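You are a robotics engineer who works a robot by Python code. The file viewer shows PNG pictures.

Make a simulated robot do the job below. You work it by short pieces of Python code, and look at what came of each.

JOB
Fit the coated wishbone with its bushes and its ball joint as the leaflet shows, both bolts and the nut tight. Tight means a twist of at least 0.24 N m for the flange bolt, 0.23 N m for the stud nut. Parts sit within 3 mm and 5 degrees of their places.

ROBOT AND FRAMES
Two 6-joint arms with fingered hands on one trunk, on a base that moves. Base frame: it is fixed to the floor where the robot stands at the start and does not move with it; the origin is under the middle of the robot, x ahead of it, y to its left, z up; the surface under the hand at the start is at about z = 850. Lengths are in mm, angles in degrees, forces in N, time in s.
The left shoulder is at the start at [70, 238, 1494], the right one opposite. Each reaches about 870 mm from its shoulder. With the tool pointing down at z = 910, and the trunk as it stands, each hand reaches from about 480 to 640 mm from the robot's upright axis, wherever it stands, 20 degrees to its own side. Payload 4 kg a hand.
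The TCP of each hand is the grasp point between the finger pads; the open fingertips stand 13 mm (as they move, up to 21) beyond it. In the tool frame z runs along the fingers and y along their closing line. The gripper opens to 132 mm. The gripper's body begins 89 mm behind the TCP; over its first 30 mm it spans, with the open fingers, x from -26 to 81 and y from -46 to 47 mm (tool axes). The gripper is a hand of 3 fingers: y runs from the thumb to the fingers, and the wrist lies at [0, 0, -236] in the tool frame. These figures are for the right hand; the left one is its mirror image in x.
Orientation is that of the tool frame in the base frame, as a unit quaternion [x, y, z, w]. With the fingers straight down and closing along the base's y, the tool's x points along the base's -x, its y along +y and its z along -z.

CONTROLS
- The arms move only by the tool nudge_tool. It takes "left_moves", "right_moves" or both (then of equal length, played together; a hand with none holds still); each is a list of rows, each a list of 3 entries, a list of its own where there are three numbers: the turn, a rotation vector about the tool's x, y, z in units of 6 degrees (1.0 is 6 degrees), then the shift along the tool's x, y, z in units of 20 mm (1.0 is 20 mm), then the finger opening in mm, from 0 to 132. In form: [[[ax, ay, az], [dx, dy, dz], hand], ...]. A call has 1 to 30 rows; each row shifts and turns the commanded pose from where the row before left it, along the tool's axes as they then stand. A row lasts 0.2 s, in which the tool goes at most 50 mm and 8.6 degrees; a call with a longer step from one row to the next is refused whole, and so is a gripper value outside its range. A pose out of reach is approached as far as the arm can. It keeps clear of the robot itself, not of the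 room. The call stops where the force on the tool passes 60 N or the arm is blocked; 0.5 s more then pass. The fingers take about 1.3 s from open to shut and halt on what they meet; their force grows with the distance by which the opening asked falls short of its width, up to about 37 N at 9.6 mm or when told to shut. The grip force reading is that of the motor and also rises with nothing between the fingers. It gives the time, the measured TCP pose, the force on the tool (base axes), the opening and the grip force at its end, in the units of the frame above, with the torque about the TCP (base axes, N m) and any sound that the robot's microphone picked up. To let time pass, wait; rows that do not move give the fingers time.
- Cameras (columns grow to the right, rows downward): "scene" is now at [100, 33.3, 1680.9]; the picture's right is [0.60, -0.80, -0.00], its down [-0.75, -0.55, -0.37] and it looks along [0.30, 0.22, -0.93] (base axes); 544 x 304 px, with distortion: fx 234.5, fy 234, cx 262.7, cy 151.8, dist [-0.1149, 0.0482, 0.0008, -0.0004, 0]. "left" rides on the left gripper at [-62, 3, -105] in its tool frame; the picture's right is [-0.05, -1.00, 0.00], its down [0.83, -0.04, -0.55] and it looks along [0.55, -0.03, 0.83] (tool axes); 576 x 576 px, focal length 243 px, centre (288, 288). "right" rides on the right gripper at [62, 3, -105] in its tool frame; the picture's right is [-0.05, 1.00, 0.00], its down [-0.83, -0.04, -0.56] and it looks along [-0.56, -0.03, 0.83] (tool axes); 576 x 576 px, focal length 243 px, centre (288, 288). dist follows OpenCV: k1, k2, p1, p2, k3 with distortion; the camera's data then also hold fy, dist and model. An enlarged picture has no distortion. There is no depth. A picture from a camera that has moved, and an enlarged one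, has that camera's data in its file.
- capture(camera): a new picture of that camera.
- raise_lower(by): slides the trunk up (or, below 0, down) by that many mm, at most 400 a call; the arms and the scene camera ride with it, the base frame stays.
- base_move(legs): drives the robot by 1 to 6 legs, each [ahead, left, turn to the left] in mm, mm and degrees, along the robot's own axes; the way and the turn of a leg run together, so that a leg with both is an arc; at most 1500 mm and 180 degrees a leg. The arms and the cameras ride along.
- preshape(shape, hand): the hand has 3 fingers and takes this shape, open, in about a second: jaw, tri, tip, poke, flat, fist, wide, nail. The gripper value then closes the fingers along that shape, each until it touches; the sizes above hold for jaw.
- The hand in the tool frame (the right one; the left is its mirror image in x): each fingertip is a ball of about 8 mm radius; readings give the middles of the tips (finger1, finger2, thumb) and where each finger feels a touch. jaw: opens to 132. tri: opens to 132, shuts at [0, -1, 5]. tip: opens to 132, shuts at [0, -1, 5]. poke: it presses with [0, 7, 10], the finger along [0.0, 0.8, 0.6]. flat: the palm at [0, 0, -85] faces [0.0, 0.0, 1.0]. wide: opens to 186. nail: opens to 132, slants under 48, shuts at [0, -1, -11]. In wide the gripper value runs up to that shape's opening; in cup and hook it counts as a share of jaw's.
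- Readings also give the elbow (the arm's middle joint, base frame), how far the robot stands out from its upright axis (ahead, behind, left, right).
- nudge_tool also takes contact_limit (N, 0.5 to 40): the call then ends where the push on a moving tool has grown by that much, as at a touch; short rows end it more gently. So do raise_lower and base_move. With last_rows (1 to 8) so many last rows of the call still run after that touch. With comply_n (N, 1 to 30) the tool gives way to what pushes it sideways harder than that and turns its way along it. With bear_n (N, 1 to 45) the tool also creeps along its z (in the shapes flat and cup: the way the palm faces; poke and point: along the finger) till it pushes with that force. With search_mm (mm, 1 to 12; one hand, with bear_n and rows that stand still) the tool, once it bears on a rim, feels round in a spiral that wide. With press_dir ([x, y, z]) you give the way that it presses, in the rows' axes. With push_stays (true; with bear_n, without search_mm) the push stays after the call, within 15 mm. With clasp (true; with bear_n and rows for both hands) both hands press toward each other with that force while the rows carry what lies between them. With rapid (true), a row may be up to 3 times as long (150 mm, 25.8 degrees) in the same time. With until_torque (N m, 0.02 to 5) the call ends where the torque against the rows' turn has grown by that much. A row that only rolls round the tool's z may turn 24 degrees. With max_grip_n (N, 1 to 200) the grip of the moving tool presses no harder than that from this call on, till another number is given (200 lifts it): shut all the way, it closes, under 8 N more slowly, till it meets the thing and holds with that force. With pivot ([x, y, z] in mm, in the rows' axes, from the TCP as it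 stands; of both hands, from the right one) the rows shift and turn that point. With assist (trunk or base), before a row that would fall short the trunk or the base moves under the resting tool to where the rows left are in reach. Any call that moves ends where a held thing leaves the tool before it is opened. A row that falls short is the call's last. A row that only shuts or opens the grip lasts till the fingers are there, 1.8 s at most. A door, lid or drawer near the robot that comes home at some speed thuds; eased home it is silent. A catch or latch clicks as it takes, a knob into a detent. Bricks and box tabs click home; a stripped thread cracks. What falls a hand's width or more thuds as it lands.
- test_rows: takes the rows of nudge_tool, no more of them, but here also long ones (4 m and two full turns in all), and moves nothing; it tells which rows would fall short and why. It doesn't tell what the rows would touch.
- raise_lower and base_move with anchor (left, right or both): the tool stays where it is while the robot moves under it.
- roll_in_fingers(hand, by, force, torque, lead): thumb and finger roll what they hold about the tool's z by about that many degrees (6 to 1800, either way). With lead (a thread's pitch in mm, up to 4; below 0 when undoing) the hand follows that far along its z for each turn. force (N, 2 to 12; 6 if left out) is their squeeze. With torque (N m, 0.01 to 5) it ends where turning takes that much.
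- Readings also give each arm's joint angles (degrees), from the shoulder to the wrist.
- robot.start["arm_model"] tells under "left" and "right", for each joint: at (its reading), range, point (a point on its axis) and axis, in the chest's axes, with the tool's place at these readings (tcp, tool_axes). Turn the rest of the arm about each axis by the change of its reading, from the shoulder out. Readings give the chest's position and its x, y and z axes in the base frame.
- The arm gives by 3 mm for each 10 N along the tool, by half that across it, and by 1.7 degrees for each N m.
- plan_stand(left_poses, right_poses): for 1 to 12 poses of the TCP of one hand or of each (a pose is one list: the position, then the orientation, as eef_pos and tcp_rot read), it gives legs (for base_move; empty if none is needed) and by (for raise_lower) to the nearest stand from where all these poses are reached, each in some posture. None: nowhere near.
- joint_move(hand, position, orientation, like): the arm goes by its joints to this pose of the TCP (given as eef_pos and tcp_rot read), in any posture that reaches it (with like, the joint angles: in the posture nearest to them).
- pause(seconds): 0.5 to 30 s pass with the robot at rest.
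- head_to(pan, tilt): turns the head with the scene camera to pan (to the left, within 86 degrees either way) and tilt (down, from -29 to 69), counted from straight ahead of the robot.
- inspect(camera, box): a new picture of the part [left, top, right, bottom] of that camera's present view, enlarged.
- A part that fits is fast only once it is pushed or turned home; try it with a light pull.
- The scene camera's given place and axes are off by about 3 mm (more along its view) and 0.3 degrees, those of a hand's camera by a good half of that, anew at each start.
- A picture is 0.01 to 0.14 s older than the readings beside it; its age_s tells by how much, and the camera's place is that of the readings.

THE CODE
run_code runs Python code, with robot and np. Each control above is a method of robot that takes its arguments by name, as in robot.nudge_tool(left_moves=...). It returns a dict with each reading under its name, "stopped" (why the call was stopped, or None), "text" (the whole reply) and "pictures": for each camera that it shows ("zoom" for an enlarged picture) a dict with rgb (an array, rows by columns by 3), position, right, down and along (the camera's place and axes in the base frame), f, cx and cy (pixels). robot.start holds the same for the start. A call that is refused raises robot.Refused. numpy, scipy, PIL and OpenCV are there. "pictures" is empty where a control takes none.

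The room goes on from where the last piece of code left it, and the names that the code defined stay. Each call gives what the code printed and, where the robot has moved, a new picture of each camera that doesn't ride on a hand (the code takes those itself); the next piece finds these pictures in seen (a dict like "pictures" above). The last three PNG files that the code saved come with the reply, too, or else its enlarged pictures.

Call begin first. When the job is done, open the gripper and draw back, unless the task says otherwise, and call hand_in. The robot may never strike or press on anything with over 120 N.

Request:
begin()

```text
The code runs in /workdir/runs/start0.
clock: 0.0
left_eef_pos: [463.5, 185.1, 987.1]
left_tcp_rot: [0.0, 1.0, 0.0, -0.001]
left_ft_force: [0.1, 0.6, -0.4]
left_ft_torque: [0.02, -0.03, 0.0]
left_finger_gap: 132.0
left_grip_force: 0.0
left_shape: jaw
left_fingertips: [[-11.5, 73.9, 5.1], [12.0, 73.8, 4.6], [0.4, -74.4, 3.8]]
left_joint angles: [8.5, -9.1, 0.0, 93.8, -9.2, -102.2, 89.4]
left_elbow: [143.9, 187.5, 1188.0]
right_eef_pos: [561.6, -266.7, 1104.9]
right_tcp_rot: [0.0, 1.0, 0.0, 0.0]
right_ft_force: [0.6, -0.1, -0.9]
right_ft_torque: [0.0, 0.05, 0.0]
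right_finger_gap: 131.9
right_grip_force: 0.1
right_shape: jaw
right_fingertips: [[11.9, 73.8, 4.2], [-12.5, 73.3, 5.4], [-0.8, -75.0, 4.7]]
right_joint angles: [30.9, 4.3, 0.0, 84.3, 4.1, -115.1, -90.5]
right_elbow: [256.6, -260.0, 1236.1]
trunk travel left (down, up): [-940.0, 0.0]
robot x, y, heading: [1.8, -0.7, -0.1]
stands out: [600.0, 235.0, 300.0, 352.0]
chest position: [3.4, -1.5, 1493.8]
chest axes: [[1.0, 0.0, -0.0026], [0.0, 1.0, 0.0003], [0.0026, -0.0003, 1.0]]
head pan, tilt: [36.6, 68.1]
at 0 s; pictures: scene
```

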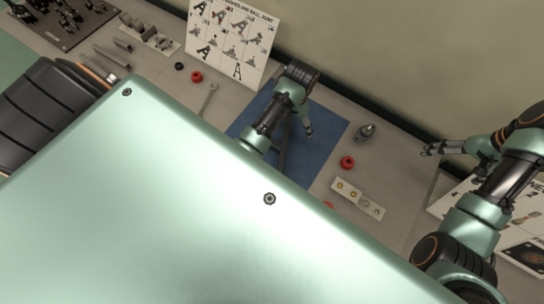

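```python
from PIL import Image
import json
print(robot.start.keys())
print(robot.start['arm_model'])
def save(p,name):
    Image.fromarray(np.asarray(p['rgb']).astype(np.uint8)).save(name)
r=robot.inspect(camera='scene',box=[175,0,290,100])
print(r['text'])
save(r['pictures']['zoom'],'a.png')
r=robot.capture(camera='left'); save(r['pictures']['left'],'b.png')
r=robot.capture(camera='right'); save(r['pictures']['right'],'c.png')
print({k:v for k,v in r['pictures']['right'].items() if k!='rgb'})
```

```text
dict_keys(['stopped', 'text', 'clock', 'left_eef_pos', 'left_tcp_rot', 'left_ft_force', 'left_ft_torque', 'left_finger_gap', 'left_grip_force', 'left_shape', 'left_fingertips', 'left_joint angles', 'left_elbow', 'right_eef_pos', 'right_tcp_rot', 'right_ft_force', 'right_ft_torque', 'right_finger_gap', 'right_grip_force', 'right_shape', 'right_fingertips', 'right_joint angles', 'right_elbow', 'trunk travel left (down, up)', 'robot x, y, heading', 'stands out', 'chest position', 'chest axes', 'head pan, tilt', 'pictures', 'arm_model'])
{'left': {'at': [8.52, -9.1, 0.0, 93.83, -9.21, -102.22, 89.38], 'range': [[-66.0, 170.0], [-23.0, 147.0], [0.0, 0.0], [2.0, 144.0], [-164.0, 164.0], [-115.0, 115.0], [-172.0, 172.0]], 'point': [[66.1, 168.3, 0.6], [66.1, 238.1, 0.5], [80.4, 222.9, -93.3], [143.4, 187.3, -307.8], [248.4, 183.7, -314.9], [457.8, 185.9, -268.7], [458.1, 185.9, -323.7]], 'axis': [[0.0, -1.0, 0.0003], [0.9886, 0.0, 0.1507], [0.0, 0.0, 0.0], [-0.0238, -0.9874, 0.1566], [-0.9764, -0.0106, -0.2156], [0.0108, -0.9999, 0.0003], [-0.0041, 0.0003, 1.0]], 'slides': [False, False, False, False, False, False, False], 'tcp': [458.8, 185.9, -505.0], 'tool_axes': [[-1.0, 0.0, -0.0041], [0.0, 1.0, -0.0003], [0.0041, -0.0003, -1.0]]}, 'right': {'at': [30.87, 4.31, 0.0, 84.32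, 4.09, -115.11, -90.48], 'range': [[-66.0, 170.0], [-23.0, 147.0], [0.0, 0.0], [2.0, 144.0], [-164.0, 164.0], [-115.0, 115.0], [-172.0, 172.0]], 'point': [[66.1, -167.5, 0.7], [66.1, -237.3, 0.7], [115.5, -244.5, -81.5], [256.5, -261.4, -257.8], [360.4, -264.4, -241.6], [554.3, -266.0, -149.8], [554.5, -266.0, -204.8]], 'axis': [[0.0, -1.0, 0.0003], [-0.857, -0.0001, -0.5152], [0.0, 0.0, 0.0], [-0.0387, -0.9972, 0.0647], [0.9037, -0.0073, 0.4281], [-0.0082, -1.0, 0.0002], [0.0042, -0.0003, -1.0]], 'slides': [False, False, False, False, False, False, False], 'tcp': [555.3, -266.0, -386.1], 'tool_axes': [[-1.0, -0.0001, -0.0042], [-0.0001, 1.0, -0.0003], [0.0042, -0.0003, -1.0]]}}
2.83 times; it has an f, cx and cy of its own
{'position': array([ 500.3, -263.4, 1209.7]), 'right': array([ 0.0502,  0.9988, -0.0012]), 'down': array([ 0.831 , -0.0411,  0.5548]), 'along': array([ 0.5541, -0.0289, -0.832 ]), 'f': 243.3, 'cx': 288.0, 'cy': 288.0, 'age_s': 0.029}
at 0 s; pictures: a.png, b.png, c.png
```

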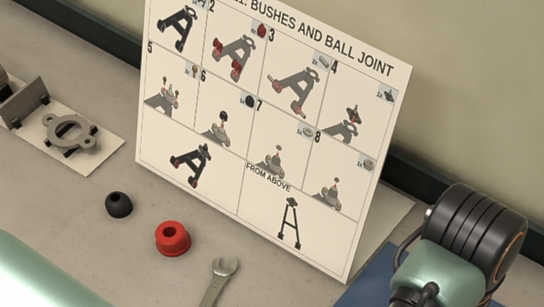

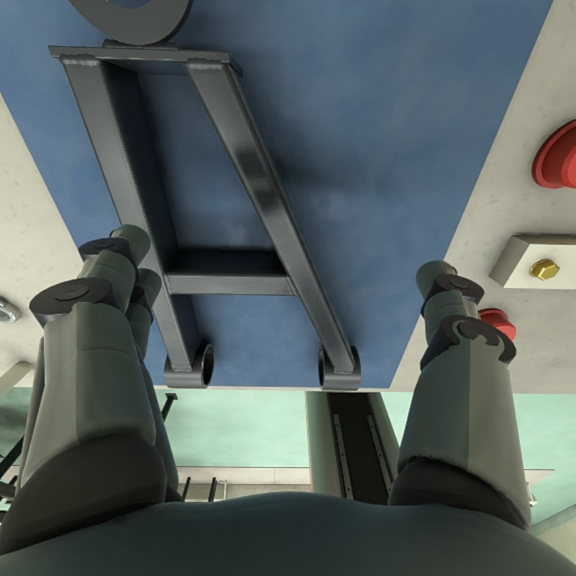

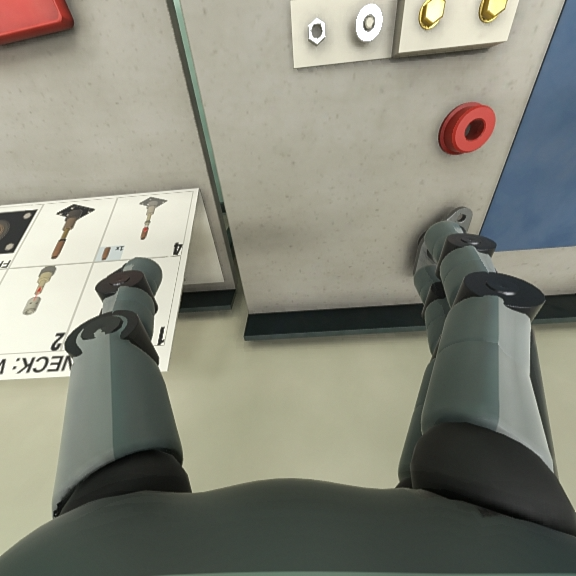

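```python
def zoom(cam,box,name=None,scale=1):
    r=robot.inspect(camera=cam,box=[int(b) for b in box])
    p=r['pictures']['zoom']
    if name:
        im=Image.fromarray(np.asarray(p['rgb']).astype(np.uint8))
        if scale!=1: im=im.resize((int(im.width*scale),int(im.height*scale)),Image.LANCZOS)
        im.save(name)
    return p
p=zoom('scene',[182,0,240,45],'a.png',2);print(p['rgb'].shape)
p=zoom('scene',[225,5,283,55],'b.png',2)
p=zoom('scene',[180,35,270,92],'c.png',2)
```

```text
(307, 544, 3)
at 0 s; pictures: a.png, b.png, c.png
```

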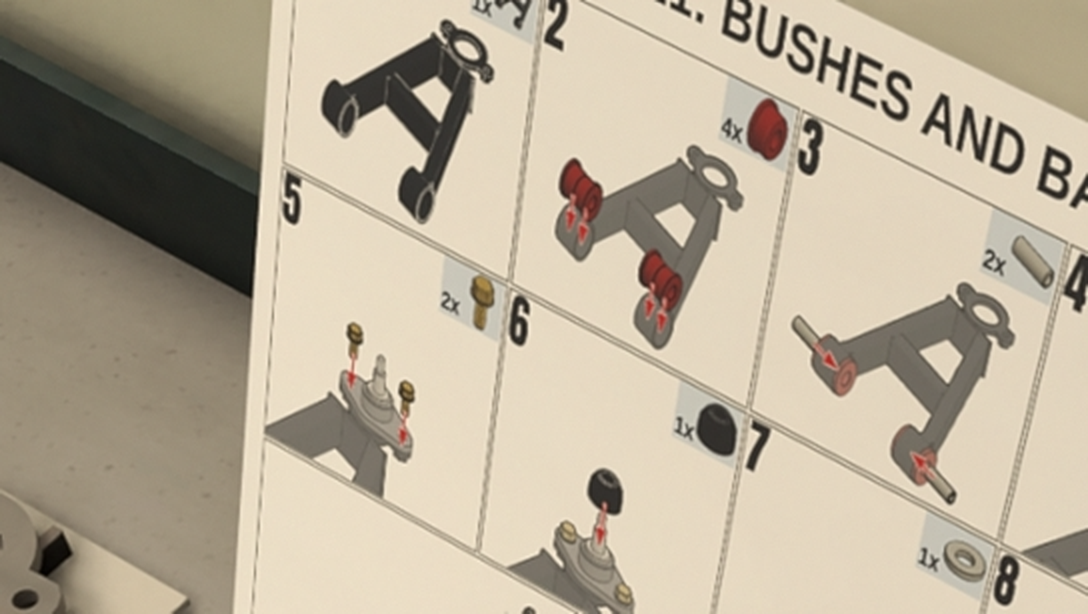

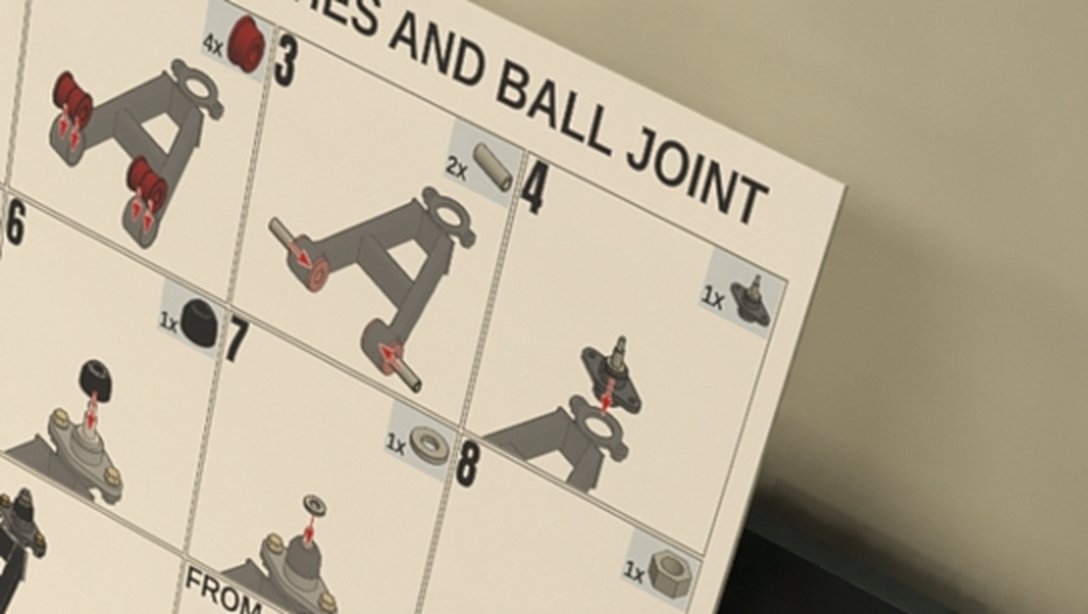

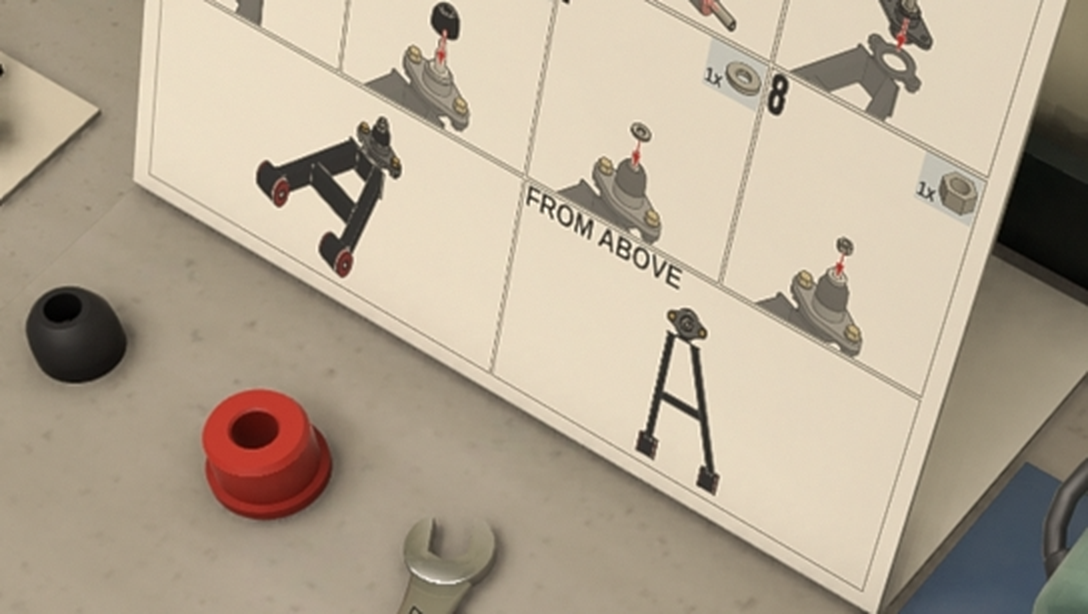

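```python
from scipy.spatial.transform import Rotation as Rot
import cv2, math, time
np.set_printoptions(precision=2,suppress=True,linewidth=150)
S={'last':robot.start}
def upd(r):
    for k,v in r.items():
        if k not in('pictures',): S[k]=v
    return r
upd(robot.start)
def pose(h):
    return np.array(S[h+'_eef_pos'],float), Rot.from_quat(S[h+'_tcp_rot'])
def cap(cam,name=None,scale=1):
    r=robot.capture(camera=cam); p=r['pictures'][cam]
    if name:
        im=Image.fromarray(np.asarray(p['rgb']).astype(np.uint8))
        if scale!=1: im=im.resize((int(im.width*scale),int(im.height*scale)),Image.LANCZOS)
        im.save(name)
    return p
r=upd(robot.head_to(pan=0,tilt=60)); print(r['text'])
p=cap('scene','a.png',2); print({k:v for k,v in p.items() if k!='rgb'})
r=upd(robot.head_to(pan=-45,tilt=55))
p=cap('scene','b.png',2)
r=upd(robot.head_to(pan=45,tilt=50))
p=cap('scene','c.png',2)
```

```text
clock: 1.4
left_eef_pos: [463.2, 185.0, 987.2]
left_tcp_rot: [0.0, 1.0, 0.0, -0.001]
left_ft_force: [-0.5, 0.6, 0.2]
left_ft_torque: [-0.02, -0.03, 0.01]
left_finger_gap: 132.0
left_grip_force: 0.1
left_shape: jaw
left_fingertips: [[-11.5, 73.9, 5.1], [12.0, 73.8, 4.6], [0.4, -74.4, 3.8]]
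left_joint angles: [8.5, -9.1, 0.0, 93.9, -9.3, -102.3, 89.4]
left_elbow: [143.9, 187.5, 1188.0]
right_eef_pos: [561.5, -266.8, 1104.8]
right_tcp_rot: [0.0, 1.0, 0.0, 0.0]
right_ft_force: [-0.5, 0.1, -0.4]
right_ft_torque: [-0.03, -0.01, 0.03]
right_finger_gap: 131.9
right_grip_force: 0.0
right_shape: jaw
right_fingertips: [[11.9, 73.8, 4.2], [-12.5, 73.3, 5.4], [-0.8, -75.0, 4.7]]
right_joint angles: [30.9, 4.3, 0.0, 84.3, 4.1, -115.1, -90.5]
right_elbow: [258.7, -260.4, 1235.3]
trunk travel left (down, up): [-940.0, 0.0]
robot x, y, heading: [1.8, -0.7, -0.1]
stands out: [600.0, 235.0, 300.0, 352.0]
chest position: [3.4, -1.5, 1493.8]
chest axes: [[1.0, 0.0, -0.0026], [0.0, 1.0, 0.0003], [0.0026, -0.0003, 1.0]]
head pan, tilt: [0.1, 60.1]
{'position': array([ 121. ,   -0.4, 1689.5]), 'right': array([ 0., -1., -0.]), 'down': array([-0.87, -0.  , -0.5 ]), 'along': array([ 0.5 ,  0.  , -0.87]), 'f': 234.5, 'cx': 262.7, 'cy': 151.8, 'fy': 234.0, 'dist': array([-0.11,  0.05,  0.  , -0.  ,  0.  ]), 'model': 'radial', 'age_s': 0.028}
at 5 s; pictures: scene, a.png, b.png, c.png
```

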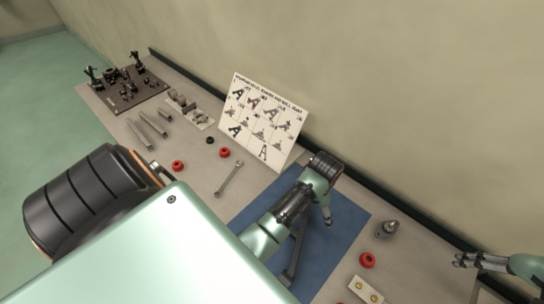

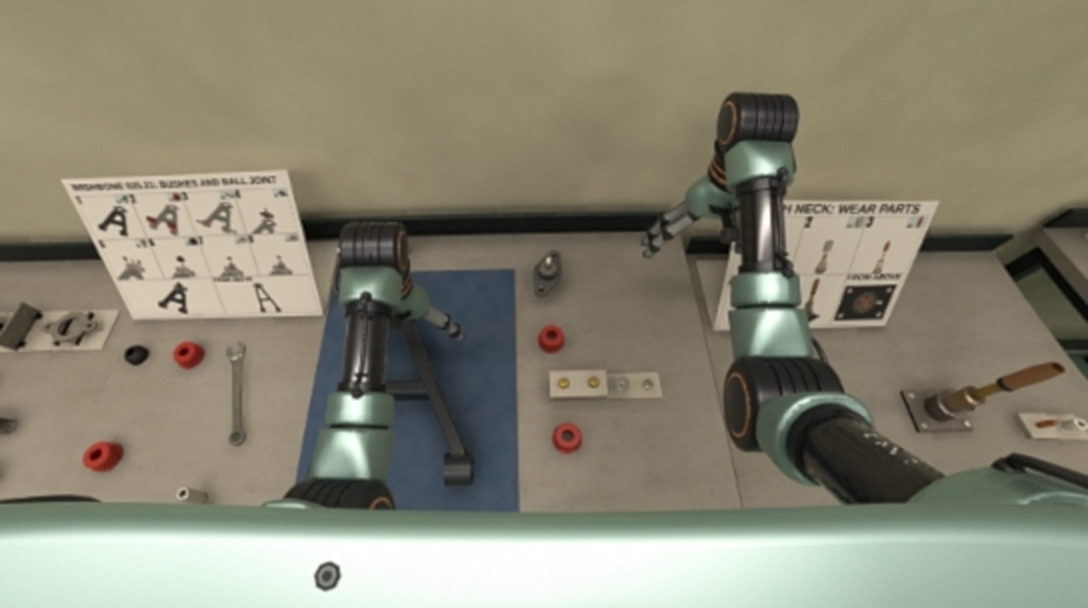

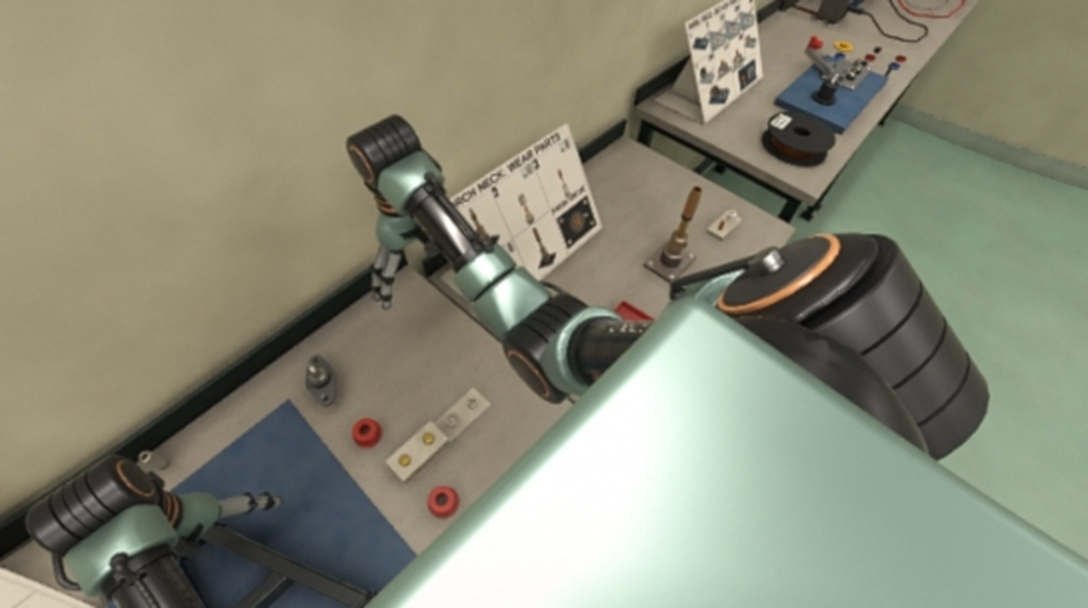

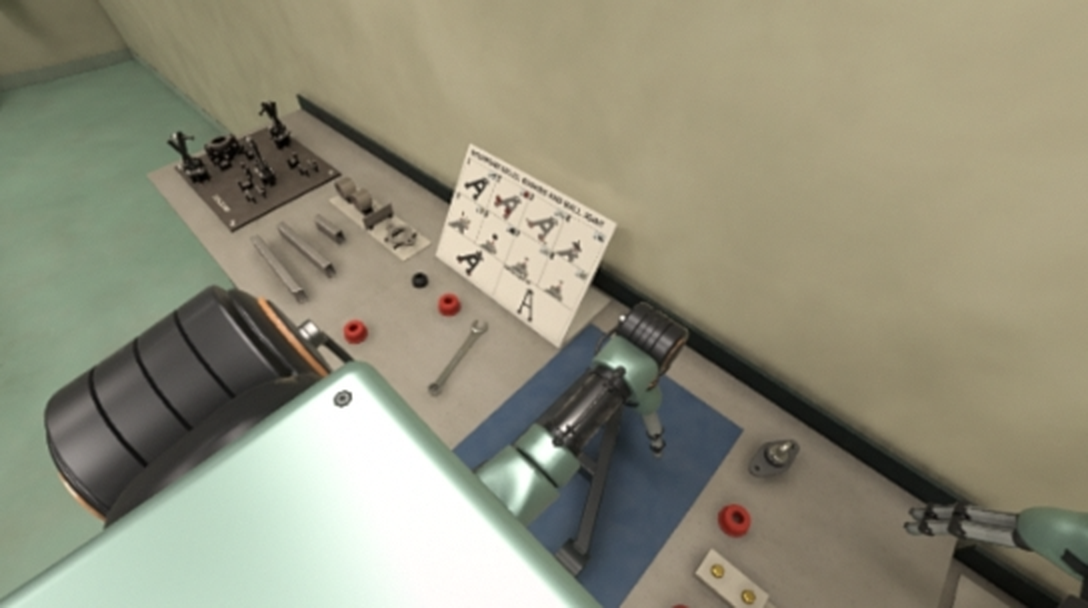

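```python
def ray(p,u,v):
    f=p['f']; fy=p.get('fy',f)
    if 'dist' in p and p['dist'] is not None:
        K=np.array([[f,0,p['cx']],[0,fy,p['cy']],[0,0,1.]])
        xy=cv2.undistortPoints(np.array([[[u,v]]],float),K,np.array(p['dist'],float))[0,0]
    else: xy=[(u-p['cx'])/f,(v-p['cy'])/fy]
    d=np.array(p['right'])*xy[0]+np.array(p['down'])*xy[1]+np.array(p['along'])
    return np.array(p['position'],float),d/np.linalg.norm(d)
def onz(p,u,v,z):
    o,d=ray(p,u,v); return o+d*(z-o[2])/d[2]
def proj(p,X):
    X=np.atleast_2d(np.array(X,float))-np.array(p['position'])
    c=np.stack([X@np.array(p['right']),X@np.array(p['down']),X@np.array(p['along'])],1)
    x=c[:,0]/c[:,2]; y=c[:,1]/c[:,2]
    if 'dist' in p and p['dist'] is not None:
        k1,k2,p1,p2,k3=p['dist']; r2=x*x+y*y; s=1+k1*r2+k2*r2**2+k3*r2**3
        x,y=x*s+2*p1*x*y+p2*(r2+2*x*x), y*s+p1*(r2+2*y*y)+2*p2*x*y
    out=np.stack([p['cx']+p['f']*x,p['cy']+p.get('fy',p['f'])*y],1)
    return out[0] if len(out)==1 else out
def tri(obs):
    A=np.zeros((3,3));b=np.zeros(3)
    for p,u,v in obs:
        o,d=ray(p,u,v); M=np.eye(3)-np.outer(d,d); A+=M; b+=M@o
    X=np.linalg.solve(A,b)
    return X,[float(np.linalg.norm(np.cross(X-ray(p,u,v)[0],ray(p,u,v)[1]))) for p,u,v in obs]
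# kinematics
AM=robot.start['arm_model']
def fk_chest(h,q):
    m=AM[h]; T=np.eye(4)
    pts=[]
    for i in range(7):
        a=np.array(m['axis'][i],float); pt=np.array(m['point'][i],float)
        pts.append((T@np.r_[pt,1])[:3])
        if np.linalg.norm(a)<0.5: continue
        R=Rot.from_rotvec(a/np.linalg.norm(a)*np.radians(q[i]-m['at'][i])).as_matrix()
        M=np.eye(4);M[:3,:3]=R;M[:3,3]=pt-R@pt; T=T@M
    E=np.eye(4);E[:3,:3]=np.array(m['tool_axes']).T;E[:3,3]=m['tcp']
    return T@E,pts
def chestT():
    C=np.eye(4);C[:3,:3]=np.array(S['chest axes']).T;C[:3,3]=S['chest position'];return C
for h in('left','right'):
    T,_=fk_chest(h,S[h+'_joint angles']); print((chestT()@T)[:3,3],S[h+'_eef_pos'])
upd(robot.head_to(pan=0,tilt=66))
p0=cap('scene','a.png',2)
```

```text
[460.62 184.97 987.91] [463.2, 185.1, 987.2]
[ 557.9  -267.25 1106.32] [561.5, -266.8, 1104.8]
at 7 s; pictures: scene, a.png
```

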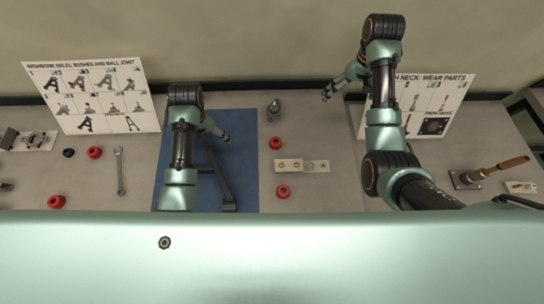

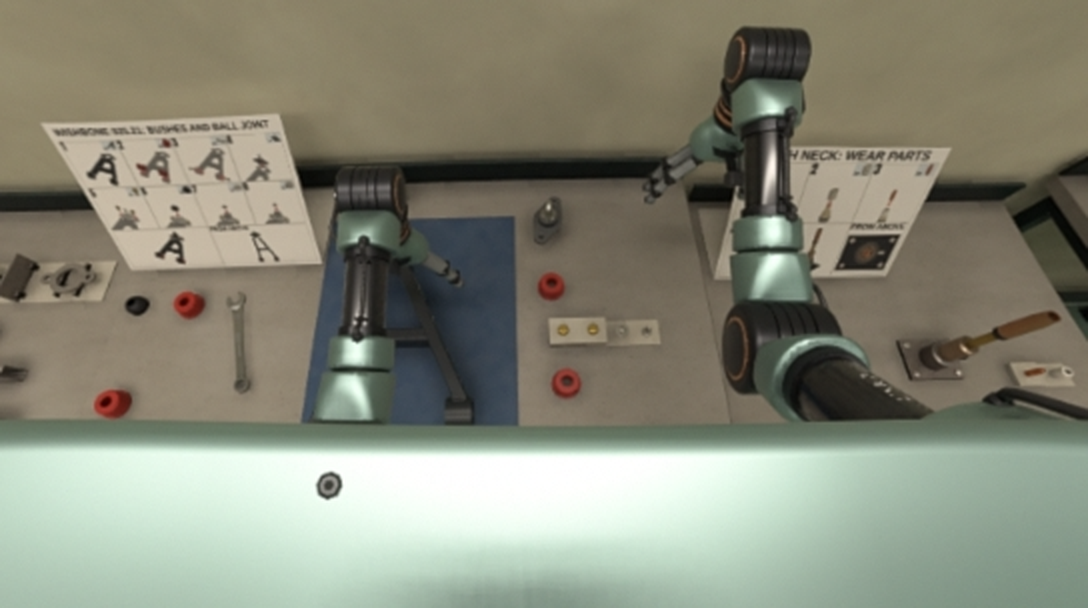

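```python
for n,(u,v,z) in dict(bushL1=(188,303,870),bushL2=(112,402,870),boot=(137,304,865),bushR1=(551,285,870),bushR2=(566,381,870),bj=(546,228,865),bolt1=(563,330,880),bolt2=(593,329,880),washer=(622,330,855),nut=(646,331,858),wr1=(237,300,852),wr2=(242,386,852),eyeR=(458,412,870),matBR=(514,217,850),back=(550,180,850),leafBR=(321,263,850),leafBL=(130,270,850),leafTR=(280,114,1050)).items():
    print(n,onz(p0,u/2,v/2,z))
def rows_to(h,P,R,grip=None,step=40,astep=7.5,start=None,n=None,pivot=None):
    p,r=pose(h) if start is None else start
    P=np.array(P,float)
    if grip is None: grip=G[h]
    rv=(r.inv()*R).as_rotvec()
    if n is None: n=max(1,int(np.ceil(np.linalg.norm(P-p)/step)),int(np.ceil(np.degrees(np.linalg.norm(rv))/astep)))
    rows=[]
    for i in range(n):
        ri=r*Rot.from_rotvec(rv*i/n)
        d=ri.inv().apply((P-p)/n)
        rows.append([(np.degrees(rv)/n/6).tolist(),(d/20).tolist(),float(grip)])
    return rows
G={'left':132,'right':132}
DOWN=Rot.from_quat([0,1,0,0])
def RZ(a): return Rot.from_euler('z',a,degrees=True)
def RY(a): return Rot.from_euler('y',a,degrees=True)
def RX(a): return Rot.from_euler('x',a,degrees=True)
def brief(h,r=None):
    p,R=pose(h)
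    print(h,'t',S['clock'],'pos',p,'z',R.apply([0,0,1]),'y',R.apply([0,1,0]),'F',S[h+'_ft_force'],'T',S[h+'_ft_torque'],'gap',S[h+'_finger_gap'],'gf',S[h+'_grip_force'],'q',S[h+'_joint angles'],'STOP:%s'%S['stopped'] if S['stopped'] else '')
def test(h,P,R,start=None):
    r=robot.test_rows(**{h+'_moves':rows_to(h,P,R,start=start)[:30]}); return r['text']
print(test('left',[430,330,1050],DOWN))
print(test('left',[463,185,1100],DOWN))
```

```text
bushL1 [476.65 673.65 870.  ]
bushL2 [276.56 761.95 870.  ]
boot [476.81 787.83 865.  ]
bushR1 [514.47 -49.6  870.  ]
bushR2 [324.58 -72.21 870.  ]
bj [648.38 -42.61 865.  ]
bolt1 [417.66 -68.97 880.  ]
bolt2 [ 419.56 -124.18  880.  ]
washer [ 426.95 -183.18  855.  ]
nut [ 423.68 -228.22  858.  ]
wr1 [491.21 583.55 852.  ]
wr2 [314.49 528.96 852.  ]
eyeR [269.13 116.54 870.  ]
matBR [685.96  24.17 850.  ]
back [785.37 -54.77 850.  ]
leafBR [576.05 422.54 850.  ]
leafBL [563.39 847.22 850.  ]
leafTR [ 791.31  467.14 1050.  ]
every row is in reach
left fingertips at the last pose, as now bent (base frame): [[441.0, 405.0, 1045.0], [417.0, 405.0, 1045.0], [429.0, 256.0, 1046.0]]
left hand would fall short: row 1, 2, 3 (row 1: the arm would meet the robot's body; short by 6.0 mm and 0.0 degrees; no clear posture reaches the last pose from here; it does with the base -100.0 mm ahead and 0.0 to the left; it does with the tool turned by [-11.0, -11.0, 0.0] degrees about the base axes; with assist the robot looks for a place from which the rows are in reach)
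left fingertips at the last pose, as now bent (base frame): [[474.0, 260.0, 1095.0], [450.0, 260.0, 1095.0], [462.0, 111.0, 1096.0]]
at 7 s; pictures: scene
```

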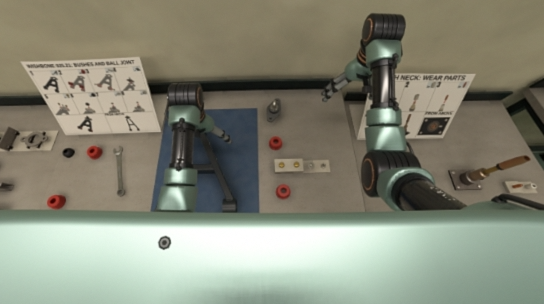

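```python
def nudge(h,rows,**kw):
    r=upd(robot.nudge_tool(**{h+'_moves':rows},**kw))
    G[h]=rows[-1][2]
    return r
def move(h,P,R=None,grip=None,step=40,astep=7.5,fix=0,quiet=False,**kw):
    if R is None: R=pose(h)[1]
    rows=rows_to(h,P,R,grip,step,astep)
    for i in range(0,len(rows),30):
        r=nudge(h,rows[i:i+30],**kw)
        if r['stopped']: break
    for k in range(fix):
        if r['stopped']: break
        p,rr=pose(h)
        if np.linalg.norm(p-P)<0.4 and np.degrees((rr.inv()*R).magnitude())<0.3: break
        r=nudge(h,rows_to(h,P,R,grip,step,astep),**kw)
    if not quiet: brief(h)
    return r
r=move('left',[430,330,1050],DOWN); print(r['text'])
pl=cap('left','b.png')
print(test('left',[380,480,1050],DOWN))
p0=cap('scene','a.png',2)
```

```text
left t 8.7 pos [ 430.3  332.1 1051.4] z [-0.  0. -1.] y [0. 1. 0.] F [-0.9, 0.1, 1.5] T [-0.01, 0.02, -0.04] gap 132.0 gf 0.0 q [4.6, 22.0, 0.0, 108.0, 23.6, -111.2, 97.1] 
clock: 8.7
left_eef_pos: [430.3, 332.1, 1051.4]
left_tcp_rot: [0.0, 1.0, 0.0, -0.001]
left_ft_force: [-0.9, 0.1, 1.5]
left_ft_torque: [-0.01, 0.02, -0.04]
left_finger_gap: 132.0
left_grip_force: 0.0
left_shape: jaw
left_fingertips: [[-11.5, 73.9, 5.1], [12.0, 73.8, 4.6], [0.4, -74.4, 3.8]]
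left_joint angles: [4.6, 22.0, 0.0, 108.0, 23.6, -111.2, 97.1]
left_elbow: [123.8, 358.2, 1200.1]
right_eef_pos: [561.5, -265.1, 1104.3]
right_tcp_rot: [0.0, 1.0, 0.0, 0.0]
right_ft_force: [-0.2, 0.2, 0.4]
right_ft_torque: [0.01, 0.02, 0.0]
right_finger_gap: 131.9
right_grip_force: 0.1
right_shape: jaw
right_fingertips: [[11.9, 73.8, 4.2], [-12.5, 73.3, 5.4], [-0.8, -75.0, 4.7]]
right_joint angles: [30.9, 4.3, 0.0, 84.2, 4.1, -115.1, -90.5]
right_elbow: [258.7, -260.4, 1235.3]
left joints allow a turn about the tool's z of: [270.0, -70.0]
trunk travel left (down, up): [-940.0, 0.0]
robot x, y, heading: [1.8, -0.7, -0.1]
stands out: [600.0, 235.0, 422.0, 352.0]
chest position: [2.6, 0.2, 1493.2]
chest axes: [[1.0, 0.0, -0.0025], [0.0, 1.0, -0.0003], [0.0025, 0.0003, 1.0]]
head pan, tilt: [0.0, 65.9]
every row is in reach
left fingertips at the last pose, as now bent (base frame): [[391.0, 553.0, 1043.0], [367.0, 553.0, 1043.0], [379.0, 404.0, 1044.0]]
at 9 s; pictures: scene, b.png, a.png
```

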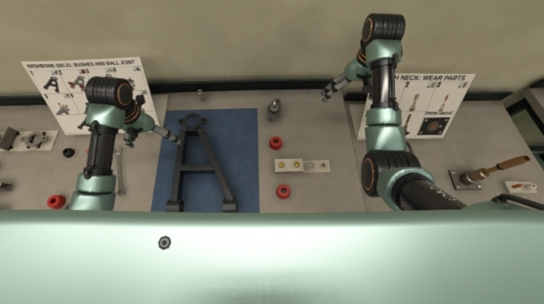

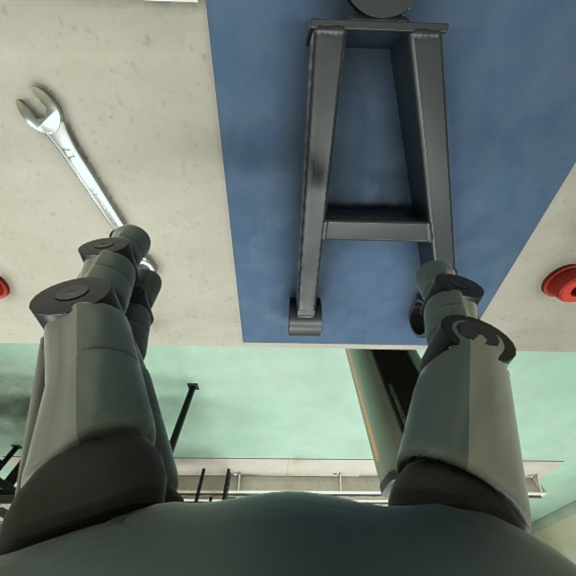

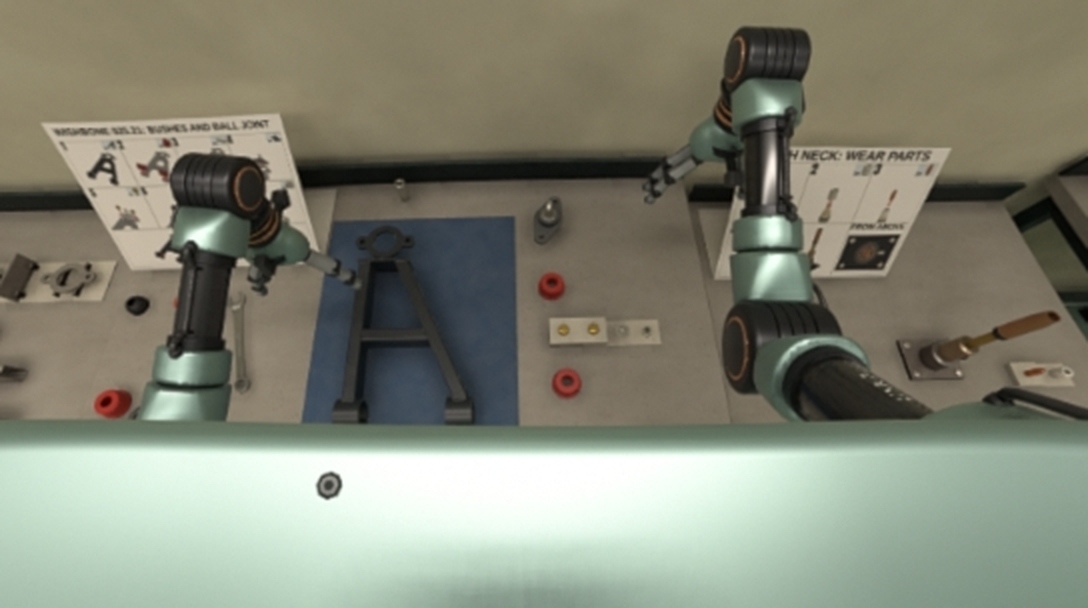

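```python
r=upd(robot.base_move(legs=[[-220,0,0]])); print(S['robot x, y, heading'],S['stopped']); brief('left');brief('right')
upd(robot.head_to(pan=12,tilt=58))
p1=cap('scene','a.png',2)
```

```text
[-221.1, -2.3, -0.3] None
left t 11.0 pos [ 207.3  333.9 1052.2] z [-0. -0. -1.] y [-0.  1.  0.] F [0.1, 0.2, -0.9] T [0.02, -0.01, 0.02] gap 132.0 gf 0.1 q [4.6, 22.0, 0.0, 108.0, 23.6, -111.2, 97.1] 
right t 11.0 pos [ 339.1 -264.9 1105.7] z [ 0.  0. -1.] y [-0.  1. -0.] F [-0.1, -0.4, 0.0] T [-0.01, 0.0, 0.01] gap 131.9 gf 0.0 q [30.9, 4.3, 0.0, 84.2, 4.1, -115.1, -90.5]
at 12 s; pictures: scene, a.png
```

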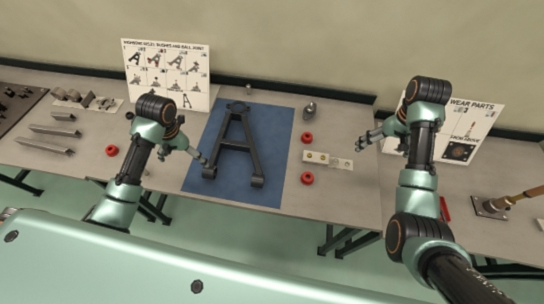

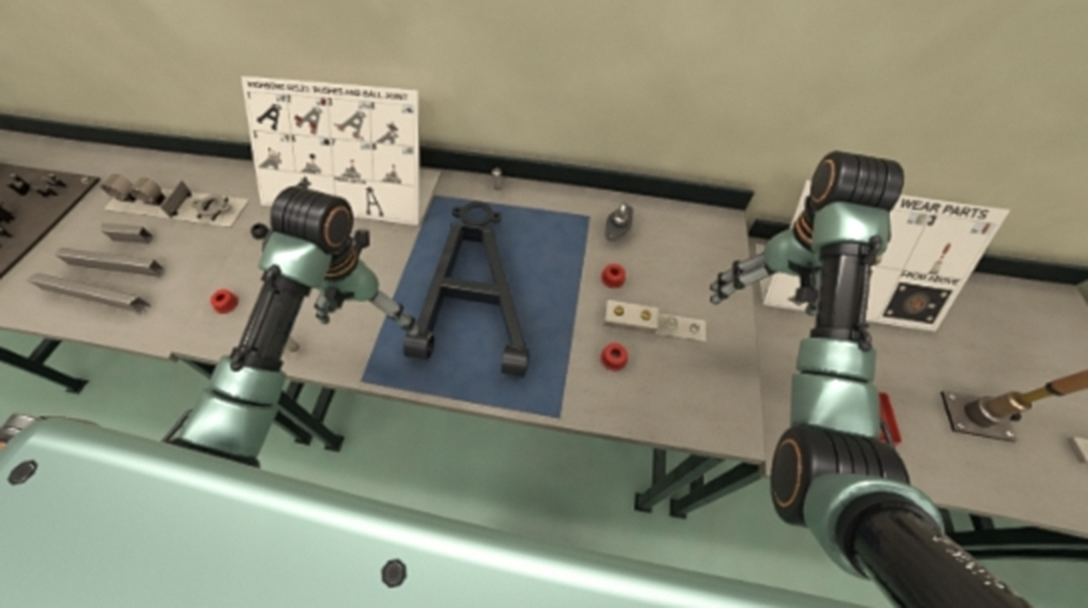

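```python
z1=zoom('scene',[190,150,280,200],'a.png',2)
z2=zoom('scene',[210,78,330,130],'b.png',2)
z3=zoom('scene',[285,125,365,190],'c.png',2)
```

```text
at 12 s; pictures: a.png, b.png, c.png
```

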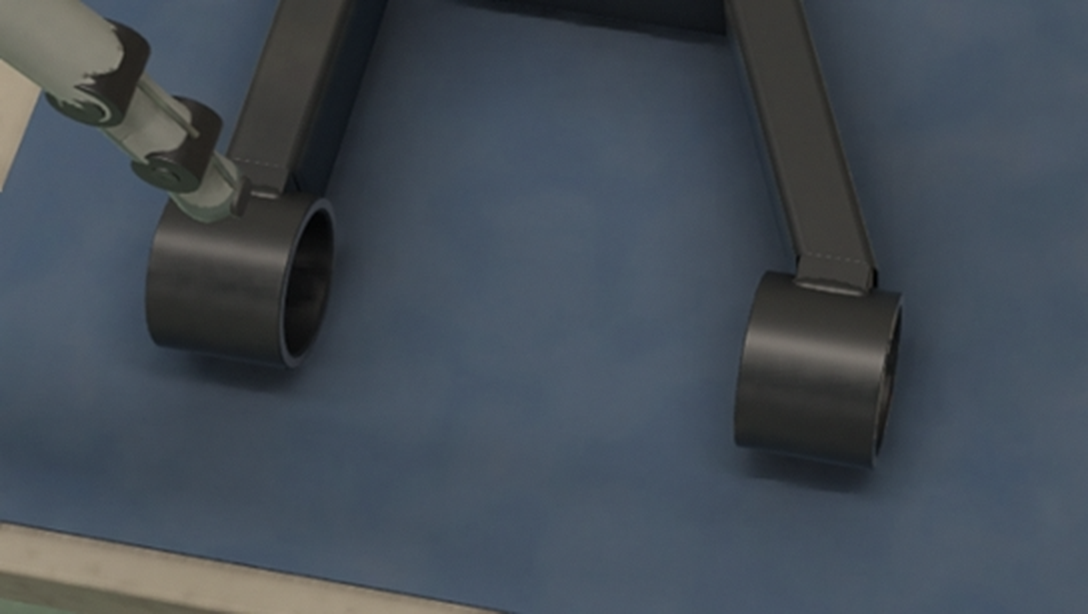

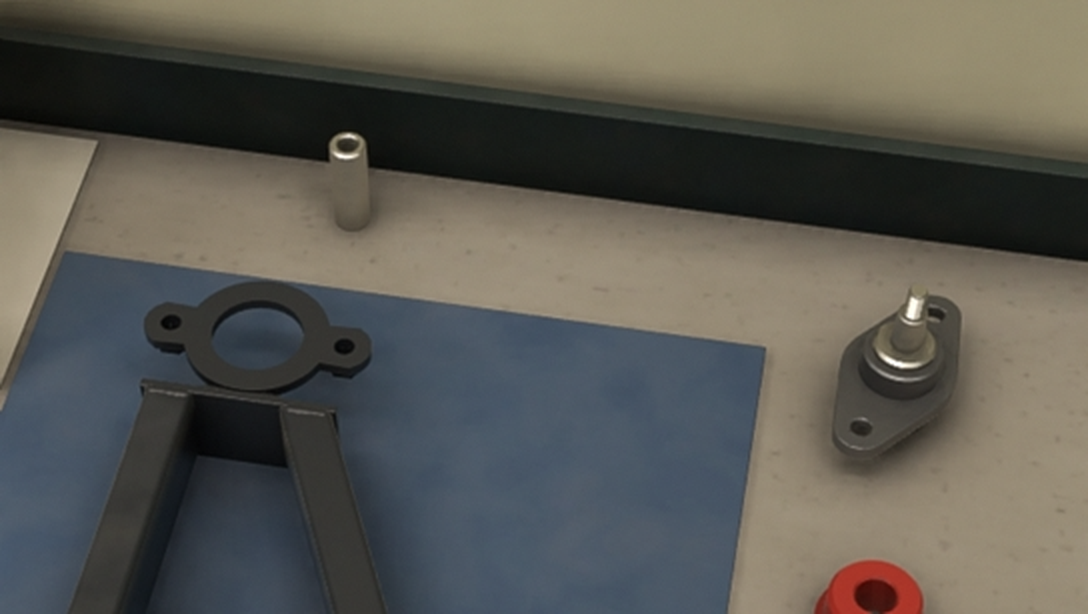

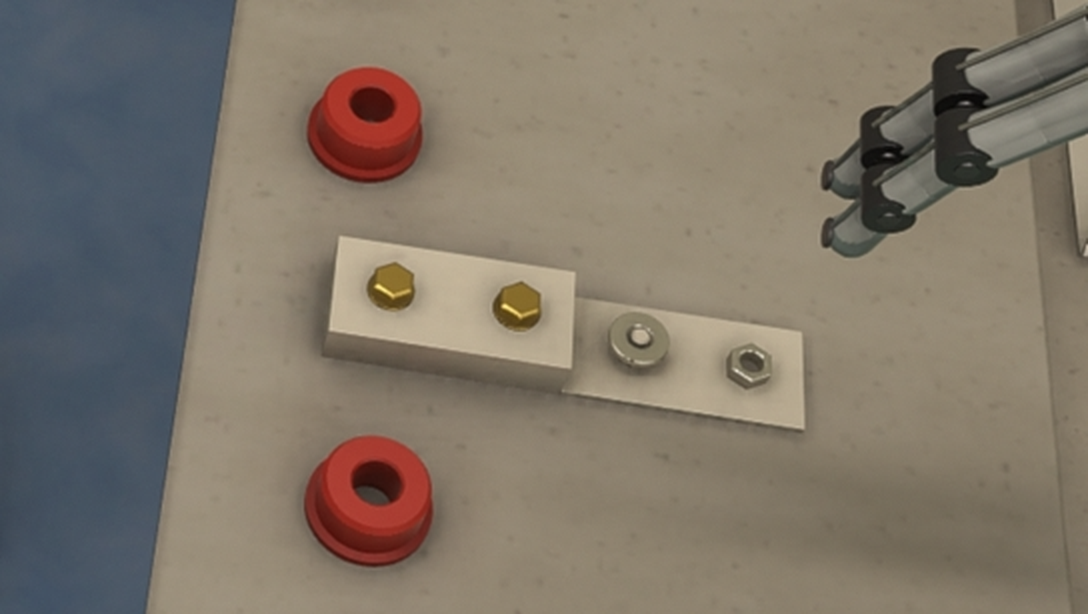

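```python
def oz(p,u,v,z,s=2): return onz(p,u/s,v/s,z)
# bush R2 in z3
a,b=oz(z3,305,505,853),oz(z3,433,512,853); print('flange',np.linalg.norm(a-b),(a+b)/2)
for z in (872,876,880):
    a,b=oz(z3,326,480,z),oz(z3,431,487,z); print('body',z,np.linalg.norm(a-b),(a+b)/2)
    a,b=oz(z3,351,481,z),oz(z3,403,486,z); print('bore',z,np.linalg.norm(a-b),(a+b)/2)
print('eyeR',oz(z1,737,380,890),oz(z1,880,395,890))
print('eyeL',oz(z1,148,280,890),oz(z1,283,295,890))
print('sleeve',oz(z2,353,218,850),oz(z2,330,145,910),oz(z2,366,147,910))
print('ring',[oz(z2,u,v,900) for u,v in((170,322),(344,346),(257,336))])
print('front',onz(p1,364/2,382/2,850),onz(p1,558/2,417/2,850))
print(test('left',[290,330,1000],DOWN))
r=move('left',[300,330,1020],DOWN)
pl=cap('left','a.png',1.5)
```

```text
flange 54.30522827883439 [322.28 -74.26 853.  ]
body 872 43.80454657812717 [325.07 -74.87 872.  ]
bore 872 21.686215846480263 [324.94 -74.27 872.  ]
body 876 43.59083980130986 [323.01 -74.43 876.  ]
bore 876 21.580416525360693 [322.88 -73.83 876.  ]
body 880 43.377133024492565 [320.94 -74.   880.  ]
bore 880 21.474617204241145 [320.81 -73.4  880.  ]
eyeR [251.71 135.22 890.  ] [256.04  90.38 890.  ]
eyeL [246.43 327.51 890.  ] [250.33 283.61 890.  ]
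sleeve [736.87 263.94 850.  ] [727.83 271.31 910.  ] [730.36 252.05 910.  ]
ring [array([595.88, 322.89, 900.  ]), array([598.51, 232.01, 900.  ]), array([595.88, 276.91, 900.  ])]
front [172.2  392.92 850.  ] [183.8   13.39 850.  ]
every row is in reach
left fingertips at the last pose, as now bent (base frame): [[303.0, 403.0, 995.0], [279.0, 403.0, 995.0], [291.0, 254.0, 996.0]]
left t 13.3 pos [ 299.5  328.7 1021.3] z [-0. -0. -1.] y [-0.  1.  0.] F [-0.5, 0.2, 0.3] T [0.05, 0.02, 0.01] gap 132.0 gf 0.0 q [20.0, 13.5, 0.0, 83.5, 13.1, -103.7, 88.4]
at 13 s; pictures: scene, a.png
```

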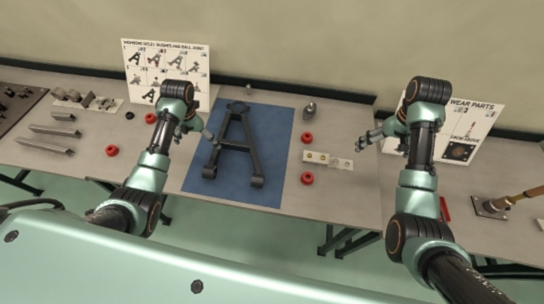

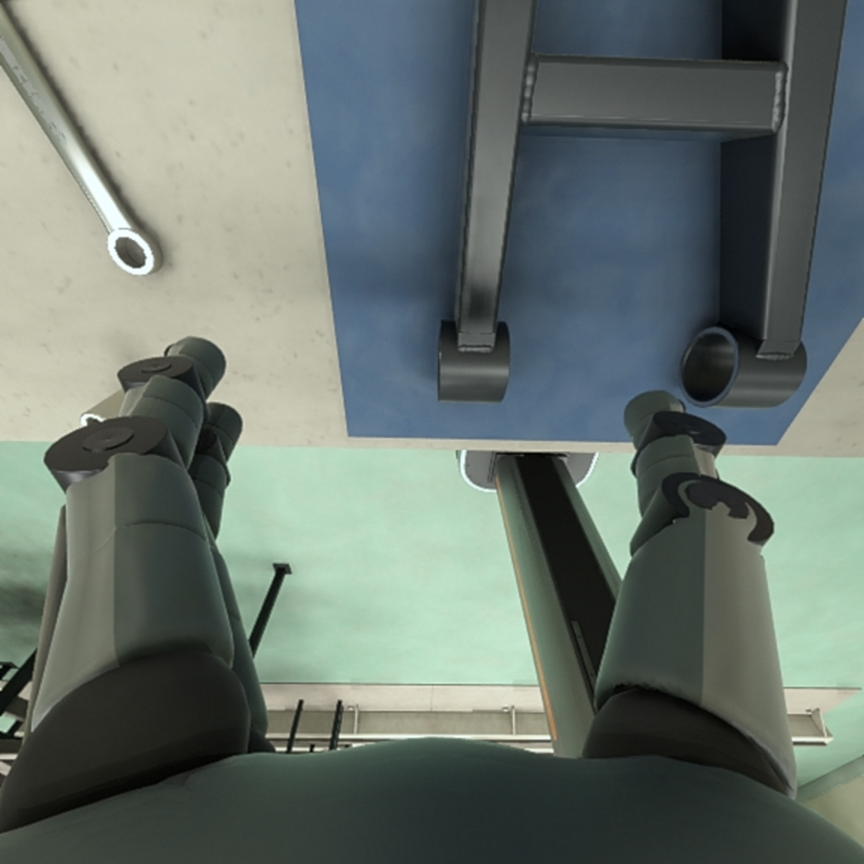

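```python
def grip(h,g,n=1,**kw):
    return nudge(h,[[[0,0,0],[0,0,0],float(g)]]*n,**kw)
def shape(h,s):
    r=upd(robot.preshape(shape=s,hand=h)); G[h]=S[h+'_finger_gap']; return r
ims=[]
for s in ('jaw','tri','tip','nail'):
    shape('left',s); print(s,S['left_finger_gap'],S['left_fingertips'])
    for g in (70,44,20,5):
        grip('left',g); print('  ',g,S['left_finger_gap'],S['left_fingertips'])
        if g==44: ims.append(np.asarray(cap('left')['rgb']))
Image.fromarray(np.vstack([np.hstack(ims[:2]),np.hstack(ims[2:])]).astype(np.uint8)).save('a.png')
print(S['clock'])
```

```text
jaw 132.0 [[-11.5, 73.9, 5.1], [12.0, 73.8, 4.6], [0.4, -74.4, 3.8]]
   70 70.3 [[-11.9, 42.0, 5.3], [11.7, 41.1, 5.2], [0.7, -45.9, 4.2]]
   44 43.0 [[-11.7, 28.6, 4.0], [11.7, 29.7, 4.9], [0.4, -29.6, 3.9]]
   20 20.6 [[-11.9, 17.1, 5.2], [12.0, 17.2, 4.8], [0.0, -17.6, 2.5]]
   5 3.2 [[-11.9, 9.4, 4.9], [12.7, 9.1, 4.4], [0.0, -10.9, 3.8]]
tri 131.0 [[-11.5, 72.0, 5.9], [12.2, 71.5, 5.5], [0.7, -72.7, 5.6]]
   70 69.1 [[-11.9, 41.8, 5.1], [12.1, 42.0, 4.2], [-0.3, -44.7, 4.8]]
   44 44.3 [[-12.1, 28.6, 4.9], [11.0, 29.1, 5.6], [-1.3, -29.7, 4.1]]
   20 18.0 [[-11.9, 17.0, 4.2], [12.6, 17.3, 4.6], [0.6, -18.0, 3.2]]
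   5 5.2 [[-11.2, 8.5, 3.3], [12.1, 8.8, 3.7], [-0.4, -9.1, 2.7]]
tip 122.5 [[-12.2, 72.0, 6.6], [11.7, 71.8, 5.5], [0.1, -73.3, 4.7]]
   70 70.7 [[-12.2, 42.6, 6.5], [11.6, 42.9, 7.0], [0.1, -45.1, 4.0]]
   44 39.5 [[-11.7, 29.0, 4.5], [12.3, 27.3, 5.0], [0.6, -27.8, 3.7]]
   20 20.1 [[-12.0, 14.8, 3.6], [12.0, 15.1, 4.1], [-0.2, -13.9, 2.6]]
   5 3.7 [[-12.1, 6.0, 3.2], [11.8, 6.1, 3.3], [0.7, -5.4, 2.8]]
nail 124.1 [[-12.0, 72.7, 5.5], [11.8, 72.2, 6.4], [-0.2, -73.4, 5.2]]
   70 69.9 [[-12.0, 40.9, 3.6], [12.3, 41.3, 3.5], [0.0, -43.5, 2.7]]
   44 42.0 [[-12.5, 29.5, -10.8], [11.8, 28.7, -10.9], [-0.2, -31.5, -12.1]]
   20 19.4 [[-12.1, 18.8, -10.9], [11.8, 18.1, -10.7], [-0.1, -19.1, -12.6]]
   5 3.7 [[-12.0, 9.7, -11.3], [12.0, 10.0, -10.8], [0.2, -11.2, -12.0]]
40.2
at 40 s; pictures: scene, a.png
```

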